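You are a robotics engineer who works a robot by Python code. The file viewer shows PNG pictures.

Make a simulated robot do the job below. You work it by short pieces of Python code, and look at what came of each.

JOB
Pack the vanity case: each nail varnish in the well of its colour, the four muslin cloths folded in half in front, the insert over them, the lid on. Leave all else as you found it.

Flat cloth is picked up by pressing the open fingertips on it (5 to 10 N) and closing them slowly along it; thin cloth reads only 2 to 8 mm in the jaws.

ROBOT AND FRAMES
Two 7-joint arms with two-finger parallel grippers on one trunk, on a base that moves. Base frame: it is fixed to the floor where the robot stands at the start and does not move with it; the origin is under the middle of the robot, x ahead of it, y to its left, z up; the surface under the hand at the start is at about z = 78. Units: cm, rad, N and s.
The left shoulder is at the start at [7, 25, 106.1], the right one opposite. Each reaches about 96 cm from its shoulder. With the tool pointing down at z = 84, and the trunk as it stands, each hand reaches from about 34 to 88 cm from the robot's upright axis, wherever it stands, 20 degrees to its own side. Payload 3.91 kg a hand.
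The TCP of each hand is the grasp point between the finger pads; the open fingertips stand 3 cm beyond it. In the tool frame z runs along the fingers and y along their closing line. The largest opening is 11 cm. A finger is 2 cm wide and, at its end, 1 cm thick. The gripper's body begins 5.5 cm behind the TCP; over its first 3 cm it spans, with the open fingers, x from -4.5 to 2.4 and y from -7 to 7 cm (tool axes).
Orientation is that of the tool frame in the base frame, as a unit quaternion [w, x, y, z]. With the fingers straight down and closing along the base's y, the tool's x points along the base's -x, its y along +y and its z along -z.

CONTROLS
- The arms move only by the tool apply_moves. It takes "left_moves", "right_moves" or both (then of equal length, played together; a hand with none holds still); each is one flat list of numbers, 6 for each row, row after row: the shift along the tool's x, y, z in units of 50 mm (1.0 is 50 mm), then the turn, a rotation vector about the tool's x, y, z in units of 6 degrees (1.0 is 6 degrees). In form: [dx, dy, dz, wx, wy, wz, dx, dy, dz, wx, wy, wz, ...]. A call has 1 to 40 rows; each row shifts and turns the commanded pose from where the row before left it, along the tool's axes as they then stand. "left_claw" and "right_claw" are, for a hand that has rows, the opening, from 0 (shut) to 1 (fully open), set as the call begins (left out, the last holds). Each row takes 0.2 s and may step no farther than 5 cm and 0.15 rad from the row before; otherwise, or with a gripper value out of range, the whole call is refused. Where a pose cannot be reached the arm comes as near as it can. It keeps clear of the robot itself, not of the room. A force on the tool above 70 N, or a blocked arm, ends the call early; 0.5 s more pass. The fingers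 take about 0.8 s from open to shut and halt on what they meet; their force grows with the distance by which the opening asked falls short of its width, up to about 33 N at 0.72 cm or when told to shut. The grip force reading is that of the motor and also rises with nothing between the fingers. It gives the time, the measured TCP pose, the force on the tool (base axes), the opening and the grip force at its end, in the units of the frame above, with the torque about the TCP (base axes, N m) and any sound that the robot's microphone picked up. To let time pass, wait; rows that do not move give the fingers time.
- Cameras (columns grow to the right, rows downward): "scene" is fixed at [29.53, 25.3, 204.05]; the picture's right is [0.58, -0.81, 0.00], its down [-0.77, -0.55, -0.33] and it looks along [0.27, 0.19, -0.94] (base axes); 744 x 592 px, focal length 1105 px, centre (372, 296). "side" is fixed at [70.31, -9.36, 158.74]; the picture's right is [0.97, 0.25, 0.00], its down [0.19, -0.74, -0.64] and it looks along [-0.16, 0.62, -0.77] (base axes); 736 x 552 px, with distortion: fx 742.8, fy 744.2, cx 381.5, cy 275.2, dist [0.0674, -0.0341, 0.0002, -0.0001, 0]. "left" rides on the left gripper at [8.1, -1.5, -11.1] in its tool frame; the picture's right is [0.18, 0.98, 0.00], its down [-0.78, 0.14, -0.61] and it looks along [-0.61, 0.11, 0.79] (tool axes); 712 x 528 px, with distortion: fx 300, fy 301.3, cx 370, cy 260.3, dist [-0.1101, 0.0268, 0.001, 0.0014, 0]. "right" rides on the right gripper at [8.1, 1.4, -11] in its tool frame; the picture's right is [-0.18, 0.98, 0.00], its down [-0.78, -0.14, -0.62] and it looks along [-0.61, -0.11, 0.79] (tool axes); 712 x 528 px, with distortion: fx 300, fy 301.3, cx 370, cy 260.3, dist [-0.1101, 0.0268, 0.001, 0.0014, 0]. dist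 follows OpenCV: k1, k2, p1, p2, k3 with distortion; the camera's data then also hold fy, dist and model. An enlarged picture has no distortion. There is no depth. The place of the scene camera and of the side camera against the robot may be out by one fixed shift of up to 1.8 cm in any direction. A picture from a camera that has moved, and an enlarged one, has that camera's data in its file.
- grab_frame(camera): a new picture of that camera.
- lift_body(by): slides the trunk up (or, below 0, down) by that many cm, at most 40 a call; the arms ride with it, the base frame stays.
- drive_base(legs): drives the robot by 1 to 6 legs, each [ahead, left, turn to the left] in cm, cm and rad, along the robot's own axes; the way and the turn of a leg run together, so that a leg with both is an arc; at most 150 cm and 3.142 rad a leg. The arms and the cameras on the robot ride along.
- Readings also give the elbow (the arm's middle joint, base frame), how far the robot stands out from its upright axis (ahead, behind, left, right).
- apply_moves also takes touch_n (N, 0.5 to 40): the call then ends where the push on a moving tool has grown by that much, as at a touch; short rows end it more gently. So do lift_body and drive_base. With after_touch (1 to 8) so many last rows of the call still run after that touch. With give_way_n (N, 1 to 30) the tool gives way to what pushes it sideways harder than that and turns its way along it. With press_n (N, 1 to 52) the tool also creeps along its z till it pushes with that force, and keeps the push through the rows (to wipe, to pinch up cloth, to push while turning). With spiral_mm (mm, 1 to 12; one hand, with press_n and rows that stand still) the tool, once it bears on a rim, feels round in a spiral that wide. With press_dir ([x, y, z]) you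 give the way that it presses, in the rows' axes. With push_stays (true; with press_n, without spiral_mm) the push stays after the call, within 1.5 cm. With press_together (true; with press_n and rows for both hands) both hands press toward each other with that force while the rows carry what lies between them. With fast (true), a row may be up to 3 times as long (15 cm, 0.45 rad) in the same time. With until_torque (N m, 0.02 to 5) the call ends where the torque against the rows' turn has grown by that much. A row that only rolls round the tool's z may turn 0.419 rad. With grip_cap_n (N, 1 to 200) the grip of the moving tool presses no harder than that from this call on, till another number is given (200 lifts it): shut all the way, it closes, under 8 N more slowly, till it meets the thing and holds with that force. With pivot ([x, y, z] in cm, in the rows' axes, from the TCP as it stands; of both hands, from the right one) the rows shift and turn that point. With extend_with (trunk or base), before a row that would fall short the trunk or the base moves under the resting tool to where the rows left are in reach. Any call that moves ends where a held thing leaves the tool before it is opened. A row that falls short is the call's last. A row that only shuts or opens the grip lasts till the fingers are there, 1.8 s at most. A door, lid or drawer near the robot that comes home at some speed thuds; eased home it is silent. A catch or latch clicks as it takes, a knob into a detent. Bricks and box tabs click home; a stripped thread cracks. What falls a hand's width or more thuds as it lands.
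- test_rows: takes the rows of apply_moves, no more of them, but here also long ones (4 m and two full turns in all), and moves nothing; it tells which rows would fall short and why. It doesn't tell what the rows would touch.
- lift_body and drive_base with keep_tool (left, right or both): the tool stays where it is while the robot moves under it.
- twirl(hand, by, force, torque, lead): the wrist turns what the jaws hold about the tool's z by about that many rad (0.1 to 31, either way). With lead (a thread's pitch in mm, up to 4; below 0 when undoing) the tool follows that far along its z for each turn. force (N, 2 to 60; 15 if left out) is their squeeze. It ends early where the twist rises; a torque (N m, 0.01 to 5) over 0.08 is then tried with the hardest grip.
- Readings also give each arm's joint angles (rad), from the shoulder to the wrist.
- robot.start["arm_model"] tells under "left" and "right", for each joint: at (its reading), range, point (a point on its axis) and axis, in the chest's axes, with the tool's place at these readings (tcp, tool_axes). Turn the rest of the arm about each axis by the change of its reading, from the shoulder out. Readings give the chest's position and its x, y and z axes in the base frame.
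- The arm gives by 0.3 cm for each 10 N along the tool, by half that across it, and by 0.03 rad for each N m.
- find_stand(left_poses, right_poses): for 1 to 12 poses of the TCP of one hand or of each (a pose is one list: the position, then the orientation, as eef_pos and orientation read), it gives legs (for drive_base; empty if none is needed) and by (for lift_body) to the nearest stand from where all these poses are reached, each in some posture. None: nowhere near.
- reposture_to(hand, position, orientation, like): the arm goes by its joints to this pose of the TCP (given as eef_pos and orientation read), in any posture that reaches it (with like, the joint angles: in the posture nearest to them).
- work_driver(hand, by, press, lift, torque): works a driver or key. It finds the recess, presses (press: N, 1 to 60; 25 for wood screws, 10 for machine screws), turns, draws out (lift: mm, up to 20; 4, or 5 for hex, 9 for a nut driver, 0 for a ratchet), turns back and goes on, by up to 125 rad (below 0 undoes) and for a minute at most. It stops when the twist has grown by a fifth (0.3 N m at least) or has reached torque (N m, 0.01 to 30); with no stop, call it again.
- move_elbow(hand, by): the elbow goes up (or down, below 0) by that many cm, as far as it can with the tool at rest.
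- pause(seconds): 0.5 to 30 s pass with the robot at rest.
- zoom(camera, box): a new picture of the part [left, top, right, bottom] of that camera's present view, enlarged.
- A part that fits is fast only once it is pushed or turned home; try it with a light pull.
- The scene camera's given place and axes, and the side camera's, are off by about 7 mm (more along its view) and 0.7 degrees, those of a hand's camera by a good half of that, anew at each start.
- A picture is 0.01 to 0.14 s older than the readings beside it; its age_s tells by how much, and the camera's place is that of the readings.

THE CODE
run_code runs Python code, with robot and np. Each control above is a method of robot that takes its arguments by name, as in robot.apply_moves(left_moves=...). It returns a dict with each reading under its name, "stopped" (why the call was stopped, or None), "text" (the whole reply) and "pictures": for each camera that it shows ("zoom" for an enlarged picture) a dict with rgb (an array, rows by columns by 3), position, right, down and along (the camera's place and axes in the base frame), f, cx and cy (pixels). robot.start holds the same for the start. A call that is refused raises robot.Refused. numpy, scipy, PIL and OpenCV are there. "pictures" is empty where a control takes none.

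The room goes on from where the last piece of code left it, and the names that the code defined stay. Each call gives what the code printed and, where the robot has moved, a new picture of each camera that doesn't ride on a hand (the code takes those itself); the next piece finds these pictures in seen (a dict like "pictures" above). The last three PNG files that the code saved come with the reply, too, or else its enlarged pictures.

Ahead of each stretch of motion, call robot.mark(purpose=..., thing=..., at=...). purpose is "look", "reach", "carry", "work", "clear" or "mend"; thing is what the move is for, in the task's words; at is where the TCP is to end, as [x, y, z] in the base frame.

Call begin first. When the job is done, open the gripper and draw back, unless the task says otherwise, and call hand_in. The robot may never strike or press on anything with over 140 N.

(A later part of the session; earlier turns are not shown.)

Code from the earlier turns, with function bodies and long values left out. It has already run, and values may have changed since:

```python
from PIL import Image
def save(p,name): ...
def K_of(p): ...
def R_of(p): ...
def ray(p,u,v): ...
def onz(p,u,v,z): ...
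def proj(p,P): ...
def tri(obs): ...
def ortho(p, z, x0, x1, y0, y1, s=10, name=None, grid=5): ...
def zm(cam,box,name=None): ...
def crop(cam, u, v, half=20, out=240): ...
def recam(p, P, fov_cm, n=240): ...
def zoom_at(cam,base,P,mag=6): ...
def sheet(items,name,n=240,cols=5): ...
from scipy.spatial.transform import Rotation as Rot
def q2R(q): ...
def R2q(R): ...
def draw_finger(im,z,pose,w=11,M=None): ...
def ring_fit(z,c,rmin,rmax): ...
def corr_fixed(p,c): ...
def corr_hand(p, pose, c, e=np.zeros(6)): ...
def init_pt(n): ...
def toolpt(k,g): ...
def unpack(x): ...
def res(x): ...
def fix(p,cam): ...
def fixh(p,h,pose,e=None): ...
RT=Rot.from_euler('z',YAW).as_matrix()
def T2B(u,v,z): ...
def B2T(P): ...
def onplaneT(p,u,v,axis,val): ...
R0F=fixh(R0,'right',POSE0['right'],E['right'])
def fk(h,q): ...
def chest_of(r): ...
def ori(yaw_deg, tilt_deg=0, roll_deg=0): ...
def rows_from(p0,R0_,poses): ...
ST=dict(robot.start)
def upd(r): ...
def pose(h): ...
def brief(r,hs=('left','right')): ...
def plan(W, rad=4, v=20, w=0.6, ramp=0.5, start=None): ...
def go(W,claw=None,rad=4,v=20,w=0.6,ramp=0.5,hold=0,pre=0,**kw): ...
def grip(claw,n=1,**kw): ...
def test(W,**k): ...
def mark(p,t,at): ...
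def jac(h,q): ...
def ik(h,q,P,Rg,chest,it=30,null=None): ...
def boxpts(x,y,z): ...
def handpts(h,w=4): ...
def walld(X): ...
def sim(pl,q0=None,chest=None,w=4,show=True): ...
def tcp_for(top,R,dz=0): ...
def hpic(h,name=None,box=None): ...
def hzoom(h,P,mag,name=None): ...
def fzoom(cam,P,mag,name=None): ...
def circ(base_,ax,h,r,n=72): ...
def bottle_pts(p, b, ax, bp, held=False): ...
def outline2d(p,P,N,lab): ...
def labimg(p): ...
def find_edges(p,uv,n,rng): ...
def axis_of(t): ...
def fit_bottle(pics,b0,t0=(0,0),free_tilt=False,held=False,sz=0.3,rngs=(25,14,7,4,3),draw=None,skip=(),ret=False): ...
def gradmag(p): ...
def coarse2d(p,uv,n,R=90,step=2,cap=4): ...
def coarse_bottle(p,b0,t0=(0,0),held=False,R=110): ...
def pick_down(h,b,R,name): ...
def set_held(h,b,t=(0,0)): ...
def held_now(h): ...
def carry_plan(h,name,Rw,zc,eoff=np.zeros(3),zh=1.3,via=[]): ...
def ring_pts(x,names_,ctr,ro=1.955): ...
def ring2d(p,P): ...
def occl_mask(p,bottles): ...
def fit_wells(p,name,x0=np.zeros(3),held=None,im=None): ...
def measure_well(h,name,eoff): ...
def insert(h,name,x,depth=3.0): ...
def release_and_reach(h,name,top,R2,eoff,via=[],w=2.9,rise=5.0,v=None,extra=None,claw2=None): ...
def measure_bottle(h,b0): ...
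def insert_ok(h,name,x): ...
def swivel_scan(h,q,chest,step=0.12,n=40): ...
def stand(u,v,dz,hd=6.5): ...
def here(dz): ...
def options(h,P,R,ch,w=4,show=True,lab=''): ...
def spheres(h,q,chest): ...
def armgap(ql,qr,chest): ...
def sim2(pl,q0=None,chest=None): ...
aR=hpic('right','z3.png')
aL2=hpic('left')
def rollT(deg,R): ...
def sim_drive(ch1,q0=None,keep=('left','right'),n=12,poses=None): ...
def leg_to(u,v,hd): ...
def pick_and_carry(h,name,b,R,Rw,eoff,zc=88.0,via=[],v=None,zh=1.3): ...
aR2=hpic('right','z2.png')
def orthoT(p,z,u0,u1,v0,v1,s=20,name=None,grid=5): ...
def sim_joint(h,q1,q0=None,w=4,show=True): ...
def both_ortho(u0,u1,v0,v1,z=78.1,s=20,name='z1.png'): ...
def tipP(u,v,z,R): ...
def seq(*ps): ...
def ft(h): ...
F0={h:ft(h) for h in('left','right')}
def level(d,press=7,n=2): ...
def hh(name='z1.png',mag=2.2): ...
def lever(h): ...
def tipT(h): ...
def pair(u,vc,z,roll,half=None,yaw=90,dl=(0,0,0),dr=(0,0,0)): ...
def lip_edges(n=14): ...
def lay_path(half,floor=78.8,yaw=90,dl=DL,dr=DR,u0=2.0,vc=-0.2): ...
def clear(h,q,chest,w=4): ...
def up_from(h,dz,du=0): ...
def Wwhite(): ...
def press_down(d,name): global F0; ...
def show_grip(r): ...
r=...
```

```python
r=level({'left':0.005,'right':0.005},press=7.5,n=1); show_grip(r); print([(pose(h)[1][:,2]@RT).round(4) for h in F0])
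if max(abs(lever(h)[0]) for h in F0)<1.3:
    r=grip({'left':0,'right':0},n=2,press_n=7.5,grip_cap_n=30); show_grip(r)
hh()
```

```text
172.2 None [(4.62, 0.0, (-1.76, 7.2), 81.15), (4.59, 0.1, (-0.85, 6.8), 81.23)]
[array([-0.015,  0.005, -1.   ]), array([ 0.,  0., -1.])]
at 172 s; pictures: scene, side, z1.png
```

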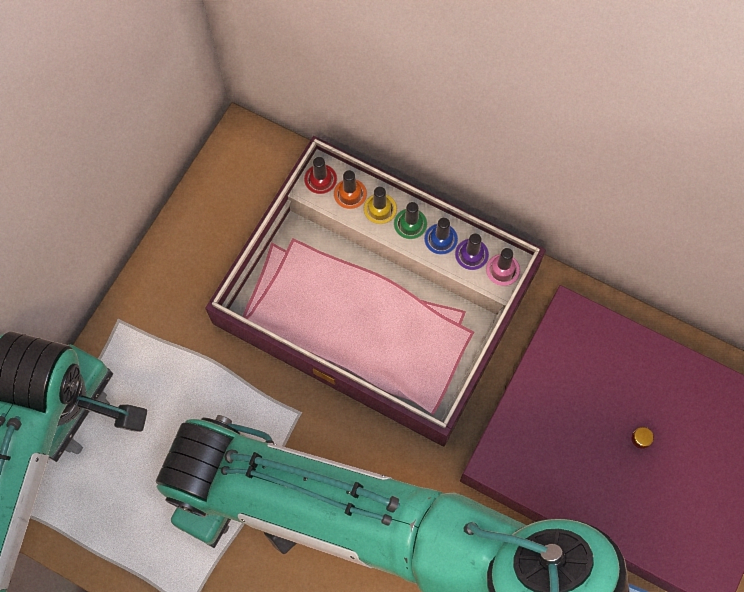

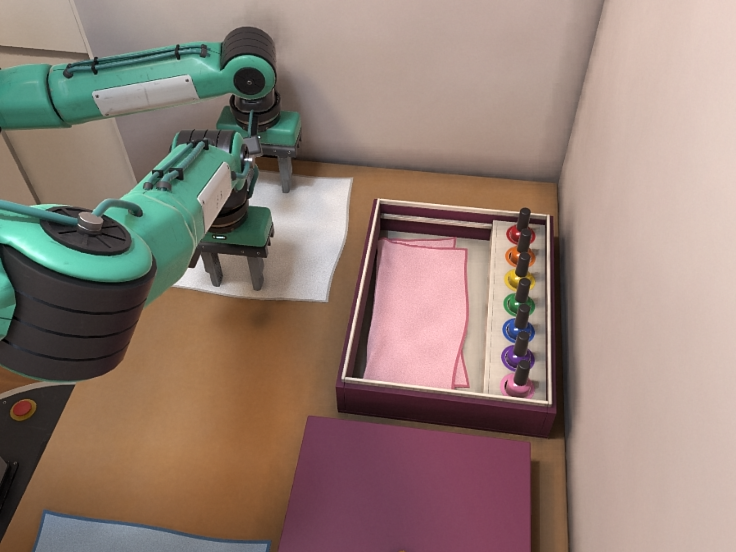

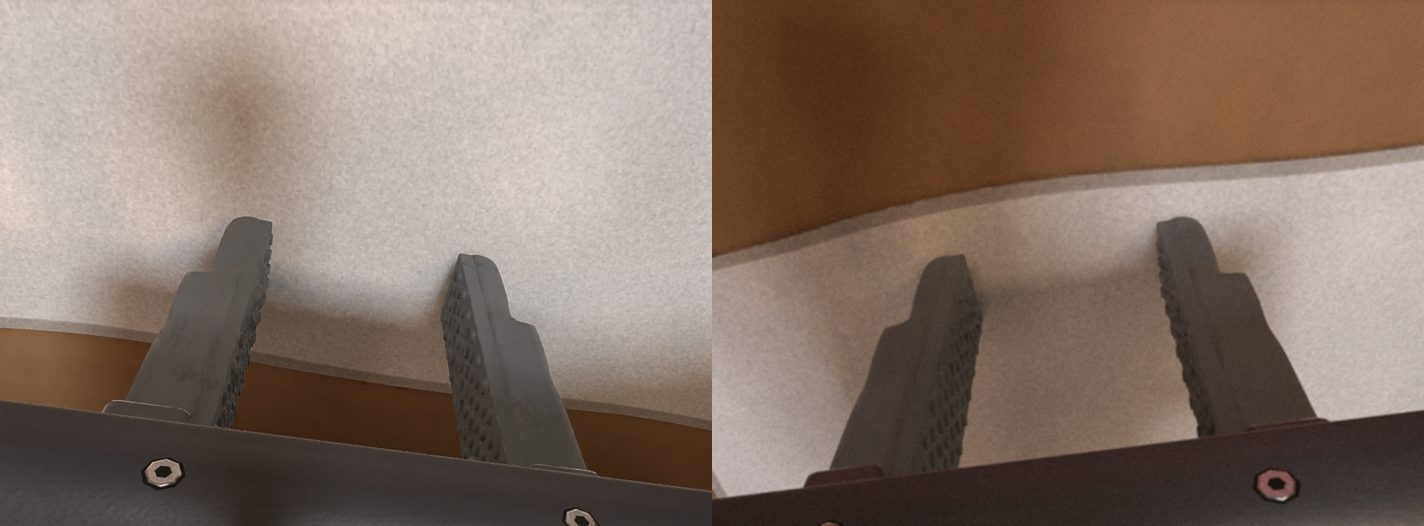

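```python
def close_on_cloth(d={},press=9):
    a={}
    for h in('left','right'):
        P,R=pose(h); R2=R@Rot.from_rotvec([d.get(h,0),0,0]).as_matrix(); P2=P+3*R[:,2]-3*R2[:,2]
        a[h+'_moves']=rows_from(P,R,[(P2,R2)])+[0.]*6*2; a[h+'_claw']=0.0
    r=upd(robot.apply_moves(**a,press_n=press,grip_cap_n=30)); show_grip(r); return r
r=close_on_cloth({'left':0.003,'right':0.001})
hh(); a=orthoT(hpic('left'),78.1,-46,-13,8,31,25); b=orthoT(hpic('right'),78.2,-46,-13,-6,17,25); Image.fromarray(np.hstack([a,b])).save('z2.png')
```

```text
173.4 None [(0.27, 12.9, (0.04, 9.5), 81.17), (0.24, 11.1, (-0.48, 9.6), 81.21)]
at 174 s; pictures: scene, side, z1.png, z2.png
```

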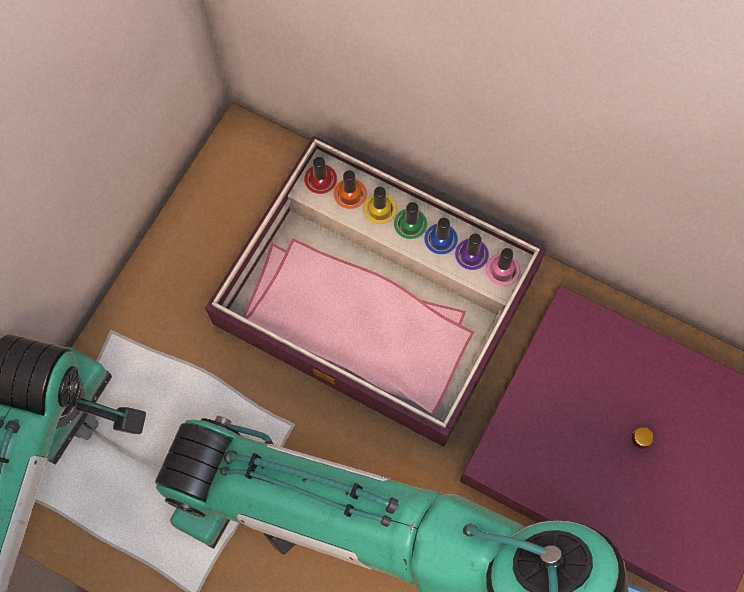

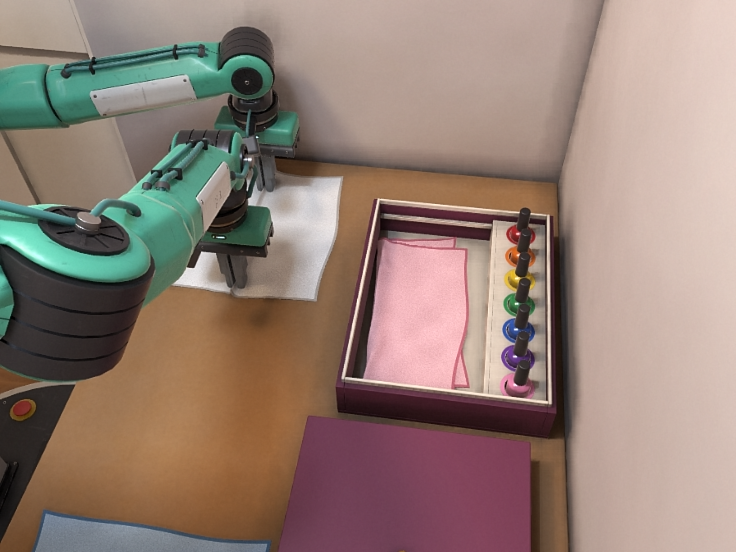

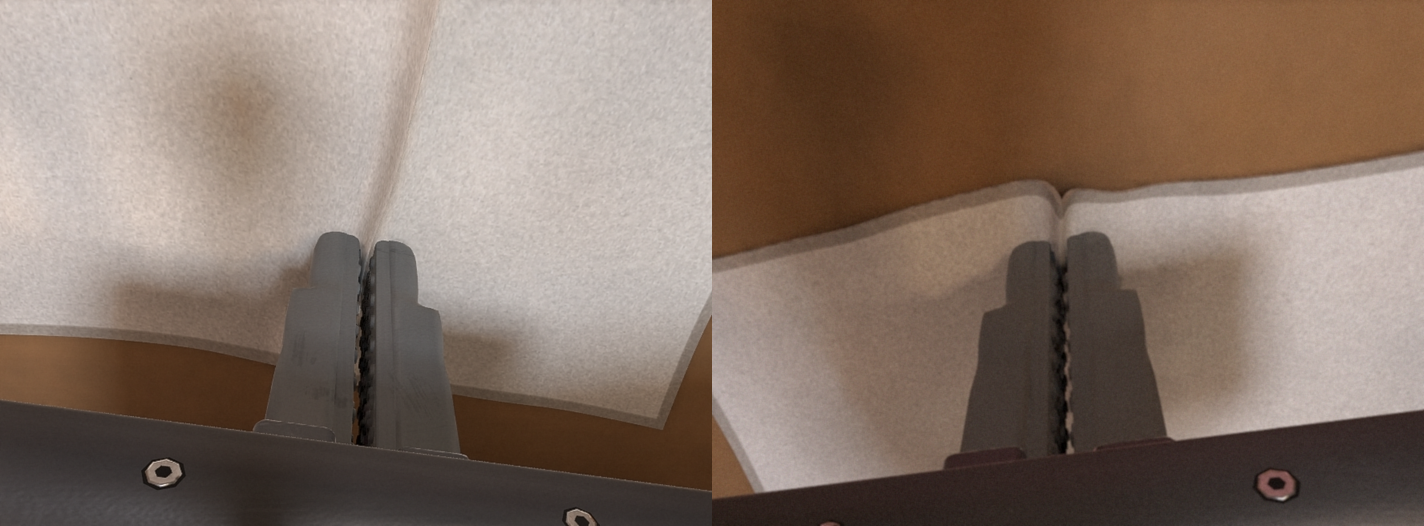

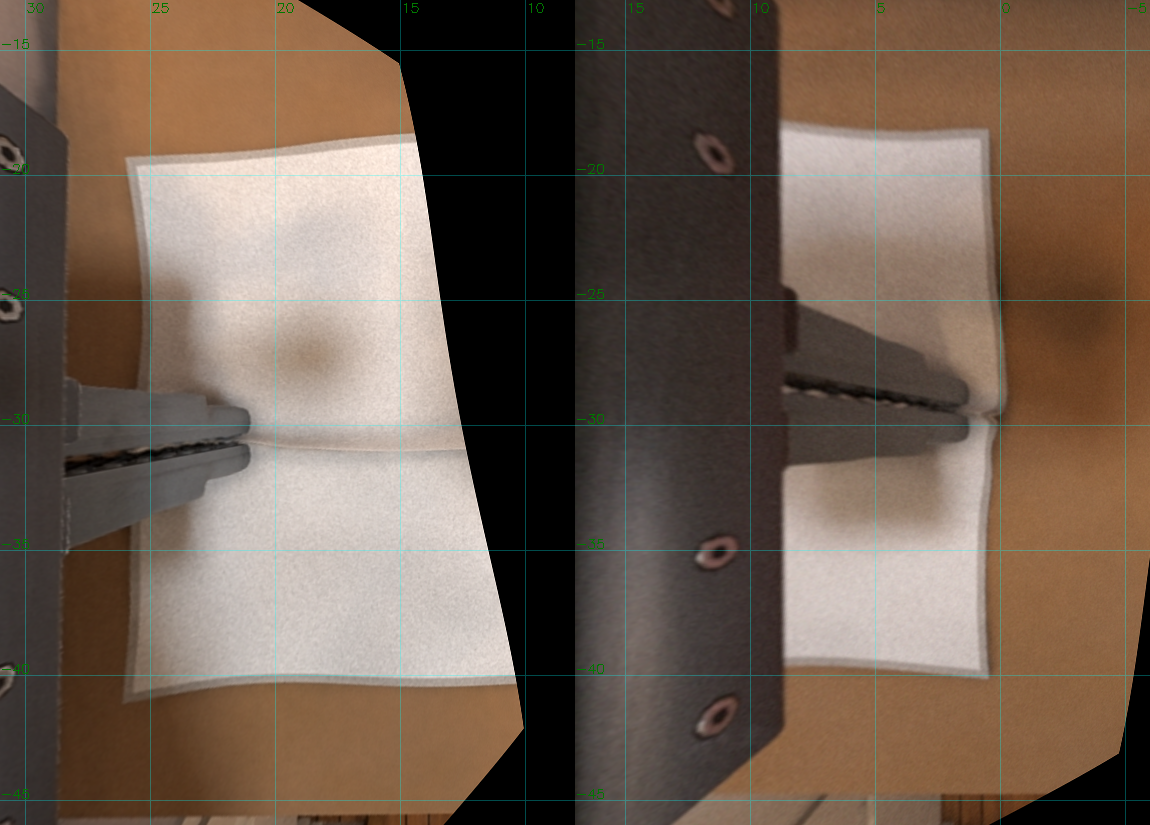

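```python
HALF=(tipT('left')[1]-tipT('right')[1])/2; print(HALF,tipT('left'),tipT('right'))
DL=(-0.55,0.2,-0.05); DR=(0.15,0.2,0.1); k=dict(half=HALF-0.05,dl=DL,dr=DR); vc=-0.9
first={h:(pose(h)[0]+[0,0,3],pose(h)[1]) for h in F0}
S=[first,pair(-29,10.5,92,9,**k),pair(-17,1.5,98,18,**k),pair(2.8,vc,97.8,15,**k),pair(2.8,vc,93,15,**k)]
W=seq(*S); kw=dict(rad=[2,5,5,3],v=[5,10,14,13,8],ramp=0.6)
pl=test(W,**kw); sim(pl); sim2(pl)
mark('carry','white muslin cloth',pair(-6.5,vc,82.5,16,**k)['left'][0])
r=go(W,grip_cap_n=200,pre=1,**kw); brief(r)
def look3(c=T2B(-3,0,83)):
    a=hpic('left'); b=hpic('right'); Image.fromarray(np.hstack([a['rgb'],b['rgb']])).save('z1.png')
    return fzoom('side',c,2.4,'z2.png'),fzoom('scene',c,2.4,'z3.png')
look3(T2B(-1,0,85));
```

```text
9.88306625079809 [-30.497  22.016  78.17 ] [-29.508   2.25   78.21 ]
28 rows: every row is in reach
left err 0.000 {'arm': 2.9, 'wrist': 1.6, 'hand': 2.7, 'low': 90.4} elbow [-39.8   8.1 107.1] q [ 0.66 -0.12 -0.01  1.15 -0.08 -1.56  1.54]
right err 0.000 {'arm': 12.6, 'wrist': 11.4, 'hand': 7.5, 'low': 95.9} elbow [-22.2 -38.9 128.2] q [ 1.36  0.13 -1.87  1.03  1.3  -1.06 -0.43]
arm gap min 3.4 end 3.4
stopped: None t 180.4
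  left T [ 1.54  9.06 95.65] F [0.5, 0.1, -0.2] w 0.24 g 11.5 elbowT [-40.1   7.8 106.7] q [0.642, -0.136, -0.002, 1.187, -0.096, -1.567, 1.531]
  right T [  2.01 -10.65  95.72] F [0.1, -0.4, -0.3] w 0.24 g 10.8 elbowT [-22.  -39.6 128.5] q [1.365, 0.155, -1.874, 1.082, 1.271, -1.059, -0.389]
at 181 s; pictures: scene, side, z1.png, z2.png, z3.png
```

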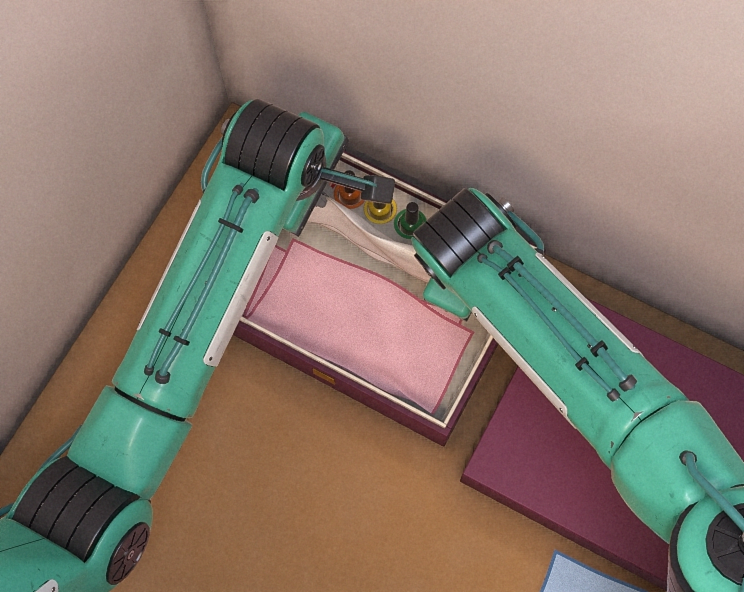

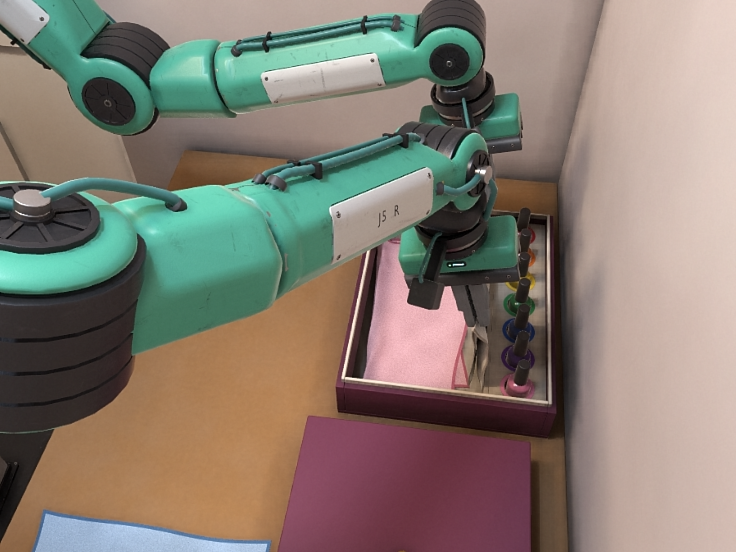

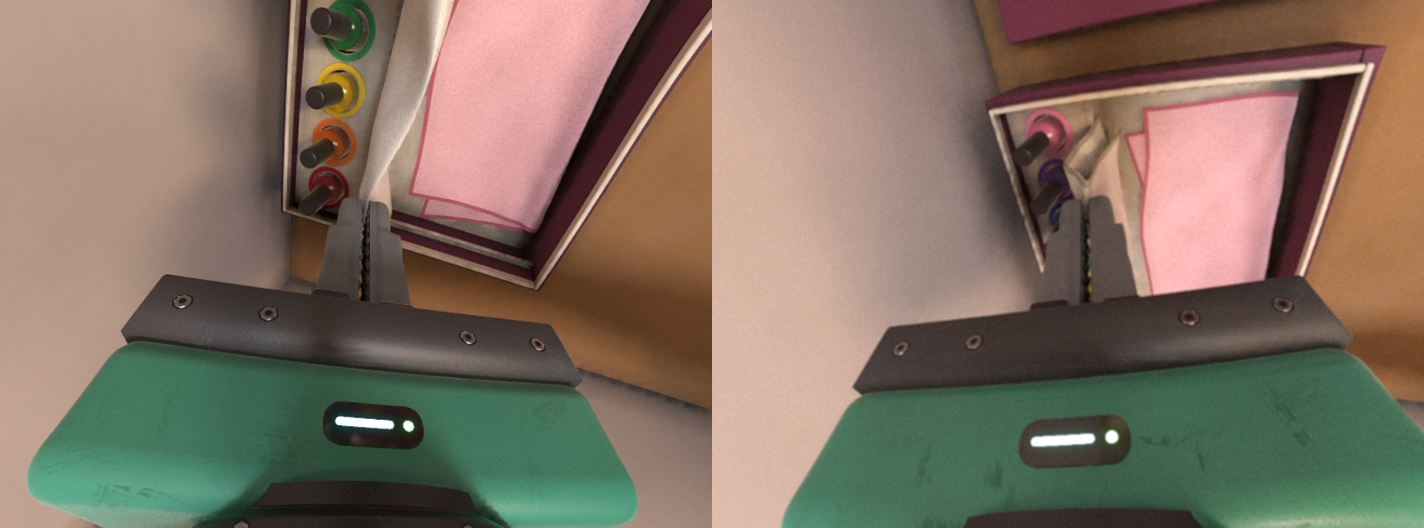

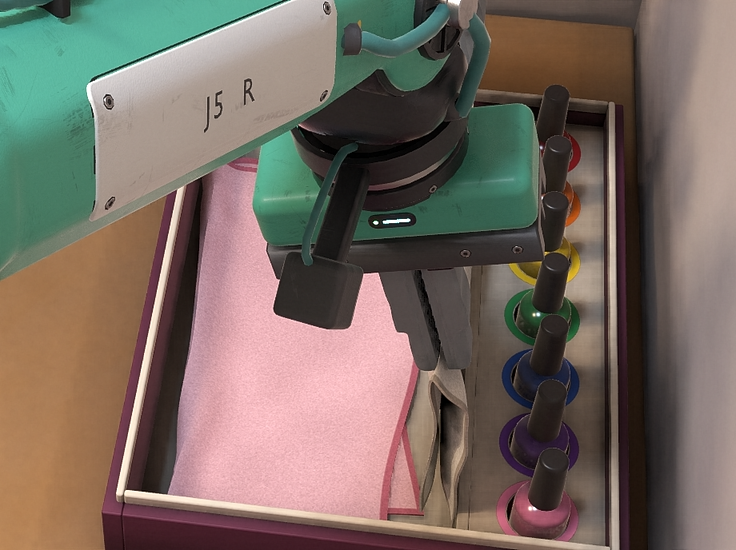

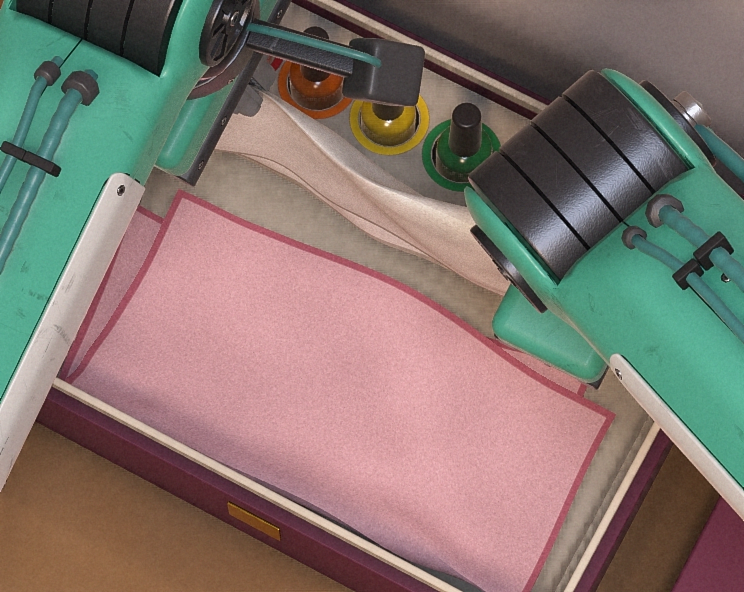

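```python
k=dict(half=HALF+0.1,dl=DL,dr=DR)
S=[pair(2.6,vc,91.6,15,**k),pair(1.4,vc,89.2,16,**k),pair(-2.9,vc,85.3,17,**k),pair(-7.0,vc,82.5,17,**k)]
W=seq(*S); kw=dict(rad=[1,1.5,2],v=[5,5,5,5],ramp=0.5)
pl=test(W,**kw); sim(pl)
r=go(W,**kw); brief(r); look3(T2B(-3,0,82));
```

```text
18 rows: every row is in reach
left err 0.000 {'arm': 12.9, 'wrist': 13.4, 'hand': 8.1, 'low': 93.3} elbow [-50.8   7.2 100.1] q [ 0.32 -0.12 -0.01  1.39 -0.09 -1.42  1.51]
right err 0.000 {'arm': 12.8, 'wrist': 11.7, 'hand': 7.7, 'low': 99.1} elbow [-23.2 -40.6 123.1] q [ 1.23  0.17 -1.99  1.25  1.02 -0.98 -0.07]
stopped: None t 184.6
  left T [-8.4   9.35 85.21] F [0.6, 0.0, 0.0] w 0.24 g 11.4 elbowT [-51.2   7.5 100. ] q [0.318, -0.113, -0.023, 1.401, -0.084, -1.421, 1.51]
  right T [ -7.76 -10.67  85.56] F [0.1, 0.0, -0.7] w 0.24 g 11.0 elbowT [-23.6 -40.7 123.3] q [1.234, 0.176, -1.984, 1.265, 1.016, -0.99, -0.073]
at 185 s; pictures: scene, side, z1.png, z2.png, z3.png
```

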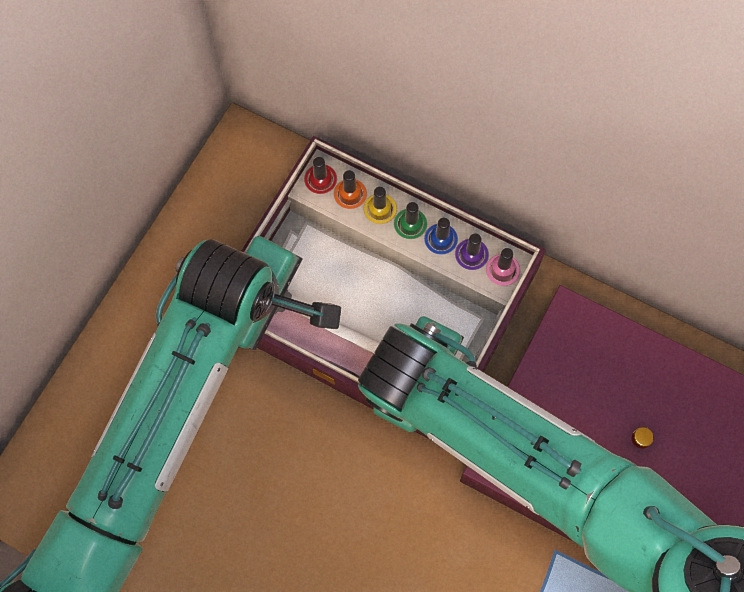

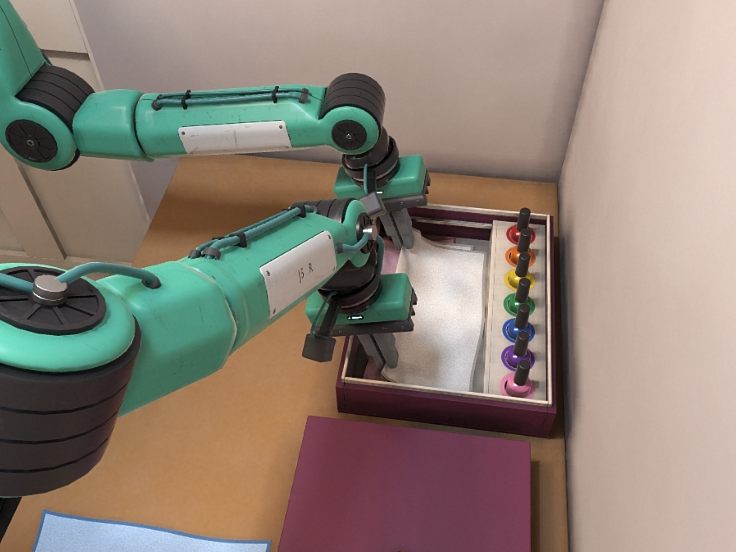

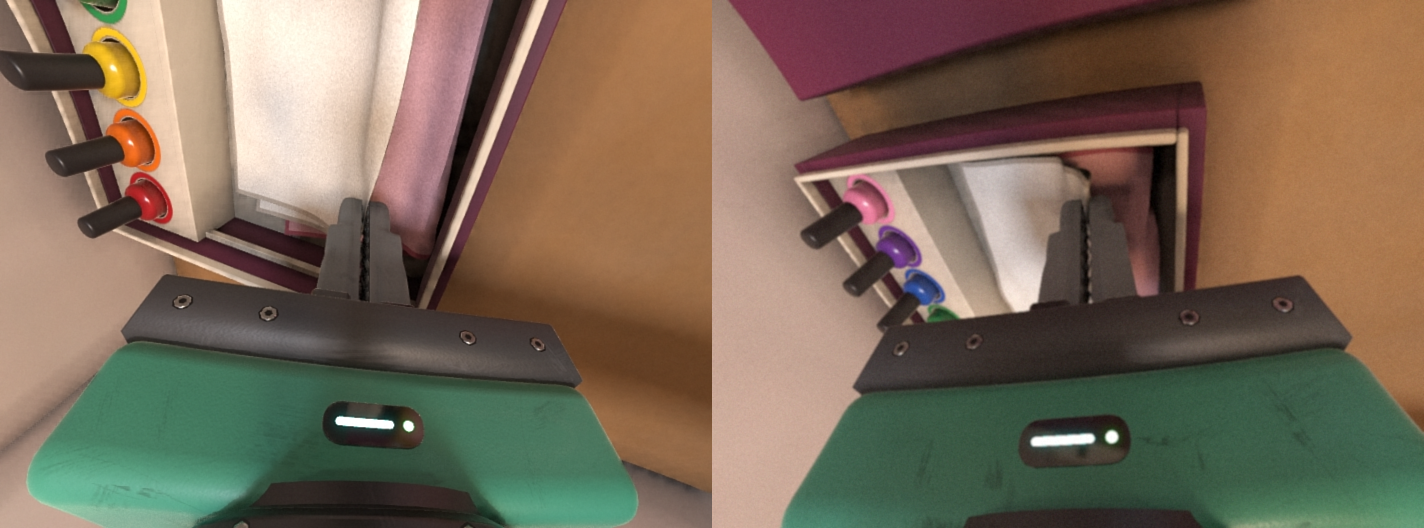

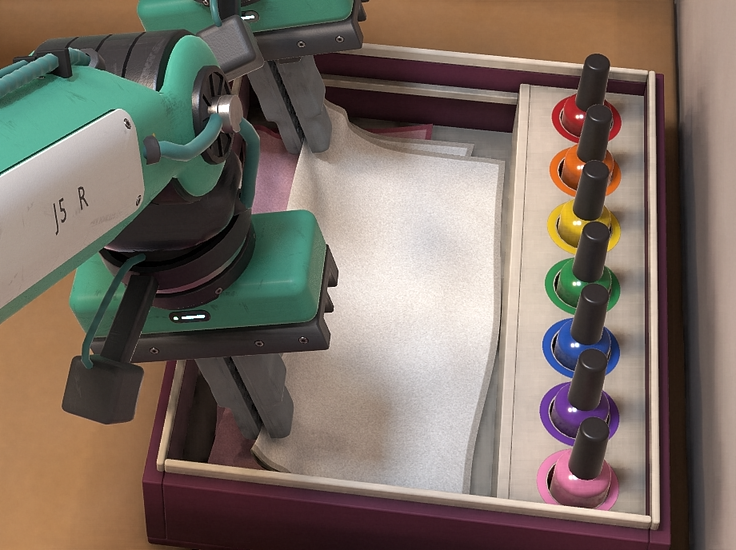

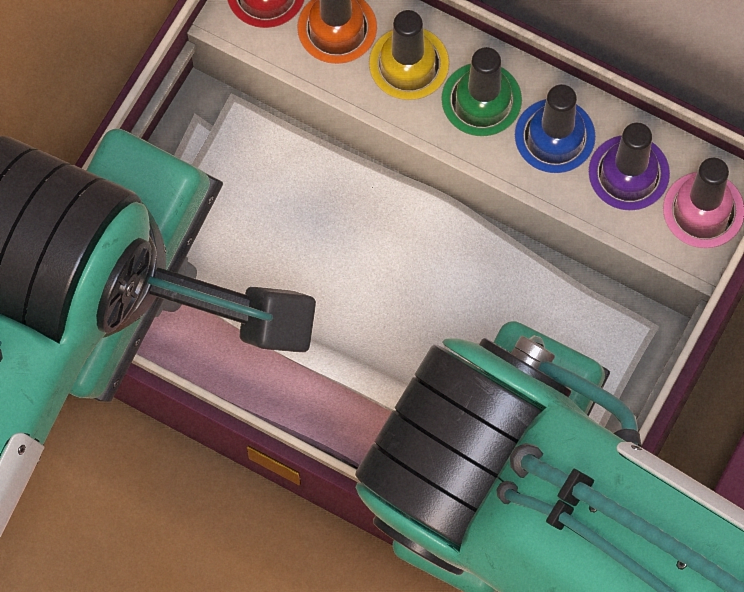

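```python
r=go(seq(pair(-7.7,vc,82.2,16,**k)),v=3,ramp=0.2)
def release_cloth(name,shift=(-3,-2)):
    mark('clear',name+' muslin cloth',pose('left')[0]+[0,0,7.5])
    W={h:[up_from(h,6),(pose(h)[0]+RT@np.array([shift[0],shift[1],7.5]),pose(h)[1])] for h in('left','right')}
    r=go(W,claw={'left':1.8,'right':1.8},rad=2.5,v=[9,14],pre=4); brief(r)
release_cloth('white',(-4,-3))
sA=fzoom('side',T2B(-3,0,81),2.4,'z1.png'); sB=fzoom('scene',T2B(-3,0,81),2.4,'z2.png')
def simseq(S,q=None,stt=None,ch=None,quiet=False):
    ch=ch or chest_of(ST); q=q or {h:np.array(ST[h+'_joint angles']) for h in('left','right')}; stt=stt or {h:pose(h) for h in q}
    for p in S:
        pl=plan(seq(p),start=stt); q2=sim(pl,q,ch); sim2(pl,q,ch); q=q2; stt=p
    return q,stt
print('no drive, yaw 90')
simseq([pair(-25,-40,88,8,half=10.2),pair(-29.3,-44,78,0,half=10.2),pair(-28,-42,92,10,half=10.2),pair(-17,-3,98,18,half=10.2),pair(2.5,0,95,15,half=10.2),pair(-7.5,0,82.5,16,half=10.2)]);
```

```text
stopped: None t 188.8
  left T [-13.08   6.22  92.56] F [0.5, 0.1, -0.1] w 1.84 g 0.1 elbowT [-53.9   5.3  99.3] q [0.243, -0.159, -0.079, 1.693, -0.134, -1.662, 1.538]
  right T [-12.36 -13.73  92.76] F [-0.1, -0.2, -0.4] w 1.86 g 0.1 elbowT [-22.8 -46.5 127.9] q [1.347, 0.326, -1.974, 1.611, 0.998, -1.11, 0.054]
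no drive, yaw 90
left err 0.000 {'arm': 14.6, 'wrist': 17.9, 'hand': 19.1, 'low': 92.6} elbow [-53.7  -4.3 101.9] q [ 0.25 -0.37 -0.83  1.4  -0.15 -1.74  2.33]
right err 0.000 {'arm': 8.7, 'wrist': 26.4, 'hand': 22.3, 'low': 105.3} elbow [-42.4 -74.7 133.7] q [ 1.43  1.22 -2.25  2.03  0.91 -0.84 -0.36]
arm gap min 3.7 end 4.1
left err 0.000 {'arm': 14.6, 'wrist': 37.1, 'hand': 34.4, 'low': 95.1} elbow [-51.5  -4.2 102.8] q [ 0.33 -0.37 -0.99  1.07  0.08 -1.55  2.5 ]
right err 0.000 {'arm': 8.8, 'wrist': 31.0, 'hand': 25.2, 'low': 95.5} elbow [-40.1 -72.9 130.1] q [ 1.27  1.12 -2.33  1.8   1.   -0.65 -0.45]
arm gap min 4.2 end 4.2
left err 0.000 {'arm': 14.6, 'wrist': 38.2, 'hand': 37.3, 'low': 95.3} elbow [-50.8  -2.1 102.2] q [ 0.35 -0.31 -1.03  1.5  -0.   -1.84  2.54]
right err 0.000 {'arm': 6.0, 'wrist': 31.1, 'hand': 25.3, 'low': 96.1} elbow [-48.5 -77.4 135.1] q [ 1.5   1.39 -2.26  2.17  0.87 -0.9  -0.41]
arm gap min 4.2 end 4.2
left err 0.000 {'arm': -2.8, 'wrist': 16.5, 'hand': 17.5, 'low': 93.4} elbow [-51.8  25.3 102.7] q [ 0.37  0.37 -0.52  1.97  0.38 -1.8   2.11]
right err 0.000 {'arm': 6.3, 'wrist': 32.4, 'hand': 27.9, 'low': 109.3} elbow [-22.1 -47.9 131.8] q [ 1.45  0.36 -1.93  1.87  1.   -1.28  0.21]
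arm gap min 4.2 end 4.2
left err 0.000 {'arm': -2.7, 'wrist': 12.8, 'hand': 7.9, 'low': 96.1} elbow [-38.2  20.4 109.8] q [ 0.76  0.21 -0.53  1.19  0.43 -1.54  1.87]
right err 0.000 {'arm': 13.0, 'wrist': 11.9, 'hand': 7.9, 'low': 111.7} elbow [-21.6 -39.6 129.2] q [ 1.39  0.15 -1.85  1.09  1.29 -1.1  -0.4 ]
arm gap min 4.2 end 4.2
left err 0.000 {'arm': -0.1, 'wrist': 13.2, 'hand': 8.4, 'low': 96.3} elbow [-48.5  22.6 103.1] q [ 0.45  0.29 -0.56  1.38  0.36 -1.37  1.94]
right err 0.000 {'arm': 13.5, 'wrist': 12.3, 'hand': 8.4, 'low': 99.1} elbow [-23.4 -40.3 122.9] q [ 1.23  0.16 -1.98  1.25  1.03 -0.99 -0.08]
arm gap min 4.2 end 4.2
at 189 s; pictures: scene, side, z1.png, z2.png
```

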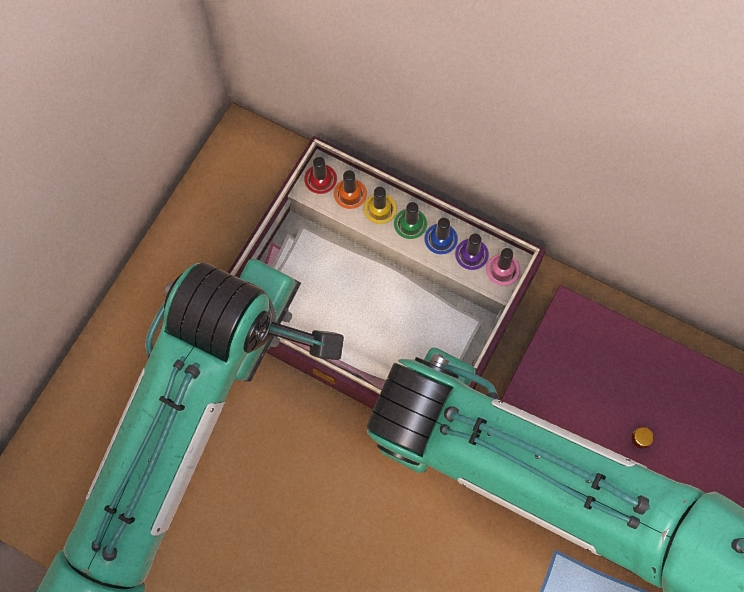

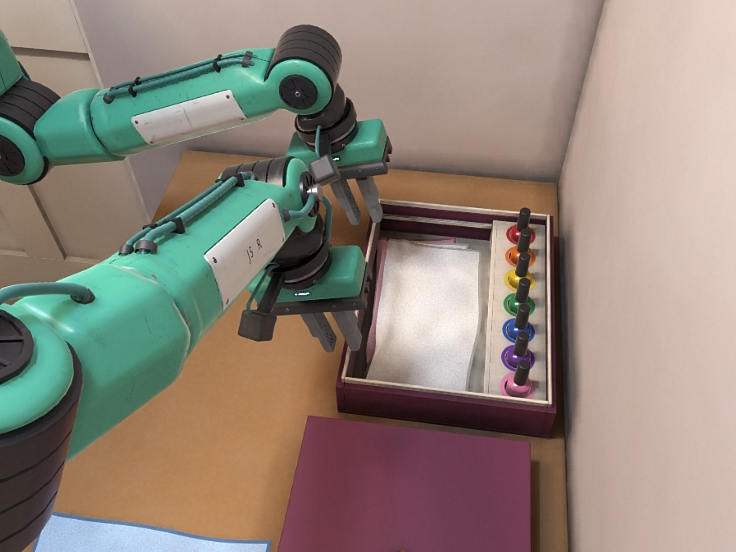

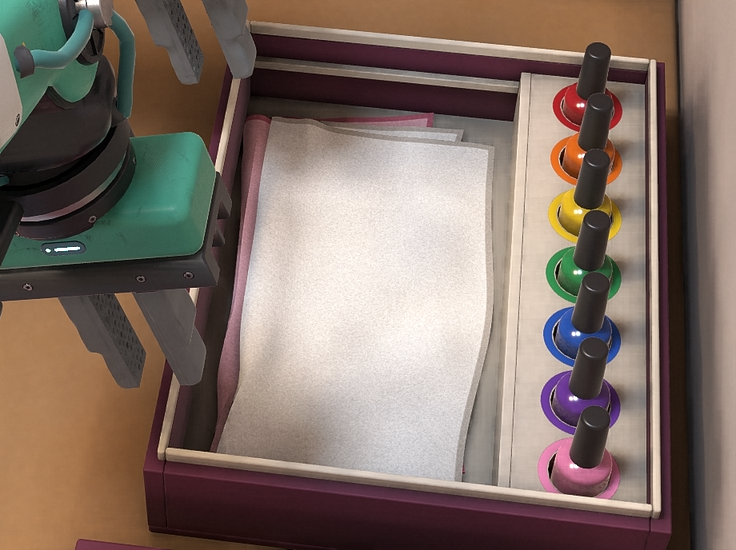

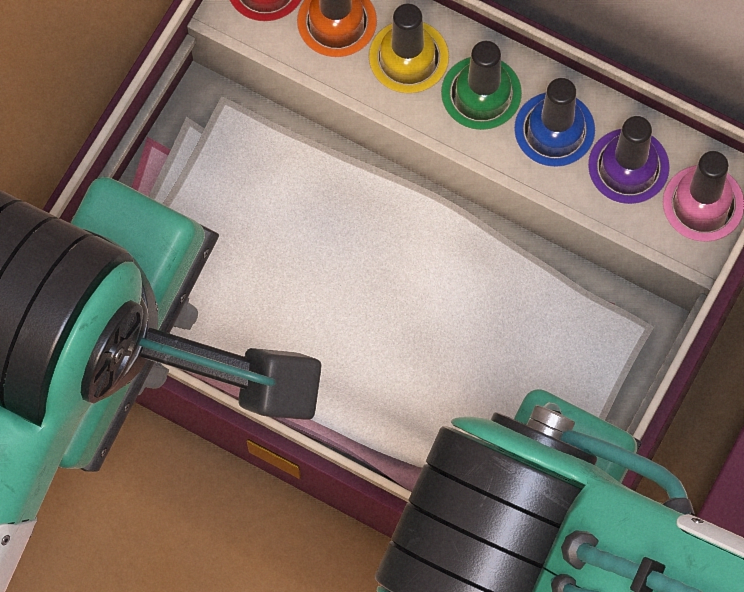

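```python
zb_=fzoom('side',T2B(-29,-33,78),2.2)
a=orthoT(zb_,78.1,-46,-13,-60,-28,15); b=orthoT(R0F,78.1,-46,-13,-92,-28,15); Image.fromarray(np.hstack([a,b])).save('z1.png')
RLb=rollT(np.degrees(-0.012),ori(90)); RRb=rollT(np.degrees(0.005),ori(90))
PLh=tipP(-29.4,-33.8,79.2,RLb); PRh=tipP(-29.2,-54.2,79.4,RRb)
Wb={'left':[(tipP(-25,-27,88,rollT(9,RLb)),rollT(9,RLb)),(PLh+[0,0,2.5],rollT(2,RLb)),(PLh,RLb)],'right':[(tipP(-24.6,-47.4,88,rollT(9,RRb)),rollT(9,RRb)),(PRh+[0,0,2.5],rollT(2,RRb)),(PRh,RRb)]}
kw=dict(rad=[6,2],v=[20,16,8]); pl=test(Wb,**kw); sim(pl); sim2(pl);
```

```text
17 rows: every row is in reach
left err 0.000 {'arm': 14.6, 'wrist': 17.9, 'hand': 19.1, 'low': 92.6} elbow [-51.4  -4.2 102.8] q [ 0.33 -0.37 -0.98  1.1   0.09 -1.59  2.5 ]
right err 0.000 {'arm': 9.0, 'wrist': 26.4, 'hand': 22.4, 'low': 96.9} elbow [-40.7 -73.4 131. ] q [ 1.3   1.15 -2.33  1.84  1.01 -0.67 -0.46]
arm gap min 3.7 end 4.1
at 189 s; pictures: scene, side, z1.png
```

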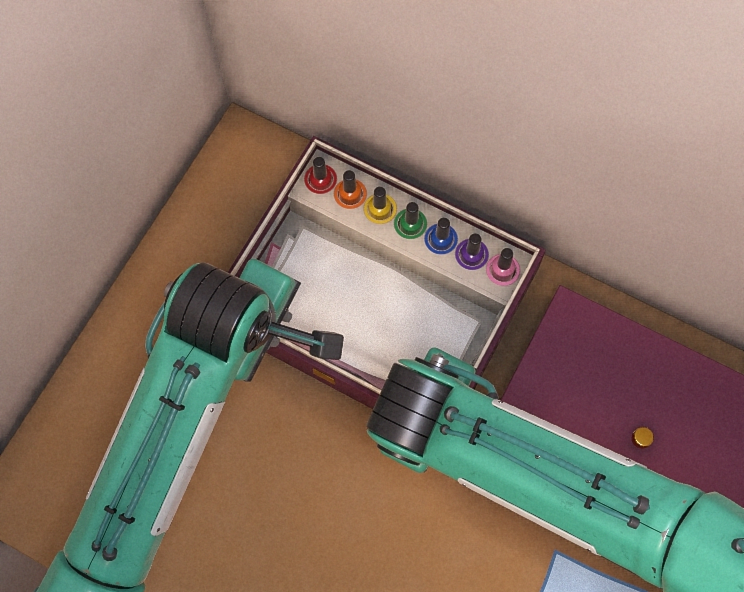

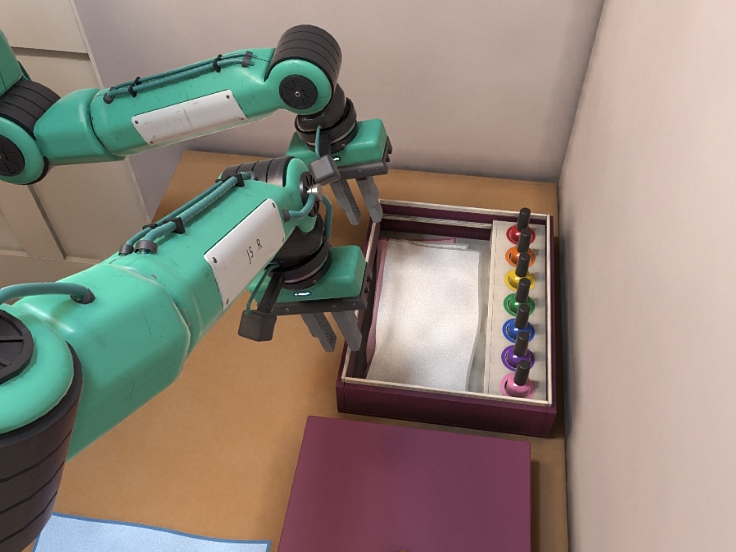

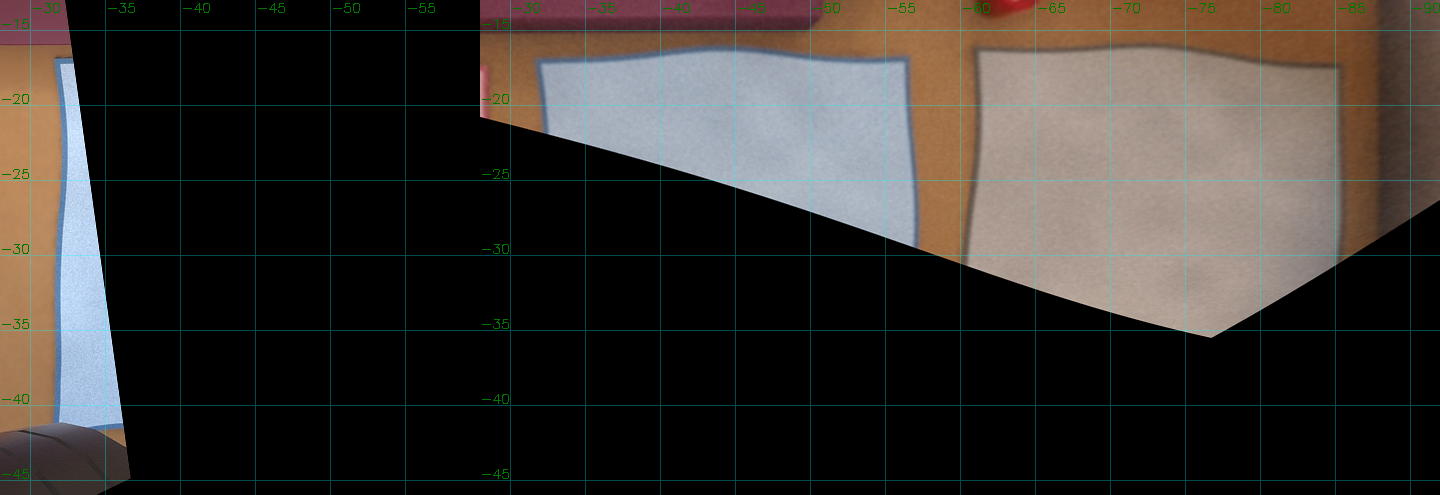

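```python
a=orthoT(aR,77.95,-30,18,-95,-60,15); b=orthoT(aR2,77.95,-30,18,-95,-60,15); c=orthoT(aL2,77.95,-30,18,-95,-60,15); Image.fromarray(np.hstack([a,b,c])).save('z1.png')
```

```text
at 189 s; pictures: z1.png
```

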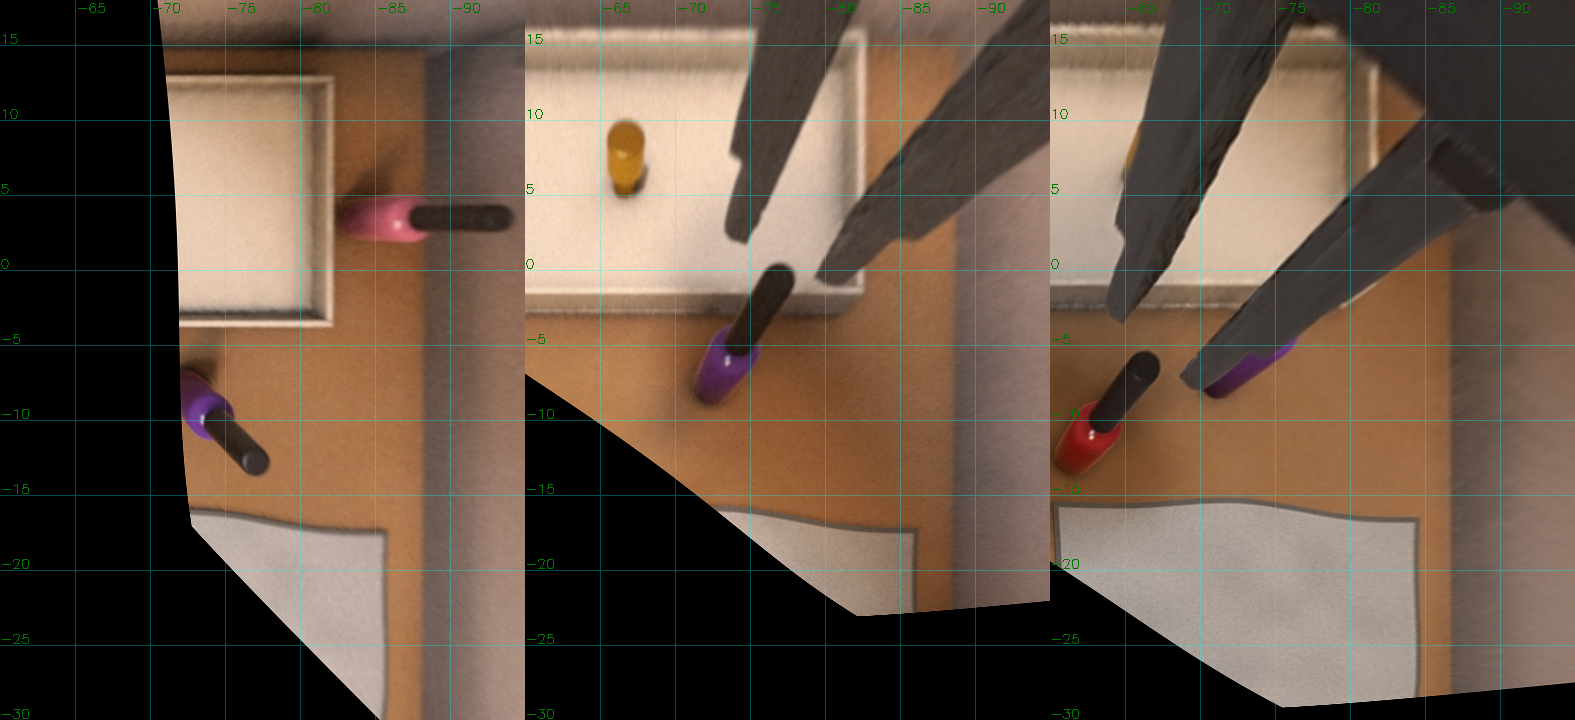

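```python
def walld(X):
    T=B2T(X); u,v=T[...,0],T[...,1]; f=np.maximum(-55.5-u,0)
    return np.minimum(np.minimum(np.hypot(f,np.maximum(29.3-v,0)),np.hypot(f,np.maximum(v+88.4,0))),np.minimum(14.3-u,44-v))
PLh=tipP(-29.2,-33.7,79.2,RLb); PRh=tipP(-29.1,-54.6,79.4,RRb)
Wb={'left':[(tipP(-25,-27,88,rollT(9,RLb)),rollT(9,RLb)),(PLh+[0,0,2.5],rollT(2,RLb)),(PLh,RLb)],'right':[(tipP(-24.6,-47.6,88,rollT(9,RRb)),rollT(9,RRb)),(PRh+[0,0,2.5],rollT(2,RRb)),(PRh,RRb)]}
pl=test(Wb,**kw); sim(pl)
mark('reach','blue muslin cloth',PLh-[0,0,1.2])
r=go(Wb,claw={'left':4.6,'right':4.6},**kw); brief(r); print(tipT('left'),tipT('right'))
a=orthoT(hpic('left'),77.95,-46,-13,-50,-27,25); b=orthoT(hpic('right'),78.2,-46,-13,-63,-40,25); Image.fromarray(np.hstack([a,b])).save('z1.png')
sA=fzoom('side',T2B(-3,0,81),2.4,'z2.png'); sB=fzoom('scene',T2B(-3,0,81),2.4,'z3.png')
```

```text
17 rows: every row is in reach
left err 0.000 {'arm': 14.6, 'wrist': 17.9, 'hand': 19.1, 'low': 92.6} elbow [-51.3  -4.2 102.8] q [ 0.33 -0.37 -0.98  1.1   0.09 -1.59  2.5 ]
right err 0.000 {'arm': 7.1, 'wrist': 26.4, 'hand': 22.4, 'low': 96.9} elbow [-40.9 -73.5 131.1] q [ 1.3   1.15 -2.34  1.83  1.02 -0.67 -0.47]
stopped: stopped in row 1 (left hand): the arm was blocked (forearm on something outside); the commanded pose is now the measured one t 190.5
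  left T [-13.14   5.97  92.5 ] F [0.2, 0.1, -0.1] w 1.84 g 0.2 elbowT [-50.7  22.7 102.1] q [0.391, 0.291, -0.567, 1.695, 0.321, -1.611, 2.061]
  right T [-12.37 -13.74  92.73] F [-0.2, -0.2, -0.2] w 1.86 g 0.1 elbowT [-22.8 -46.5 127.9] q [1.347, 0.326, -1.974, 1.611, 1.0, -1.11, 0.054]
[-12.307   5.986  89.618] [-11.542 -13.738  89.846]
at 190 s; pictures: scene, side, z1.png, z2.png, z3.png
```

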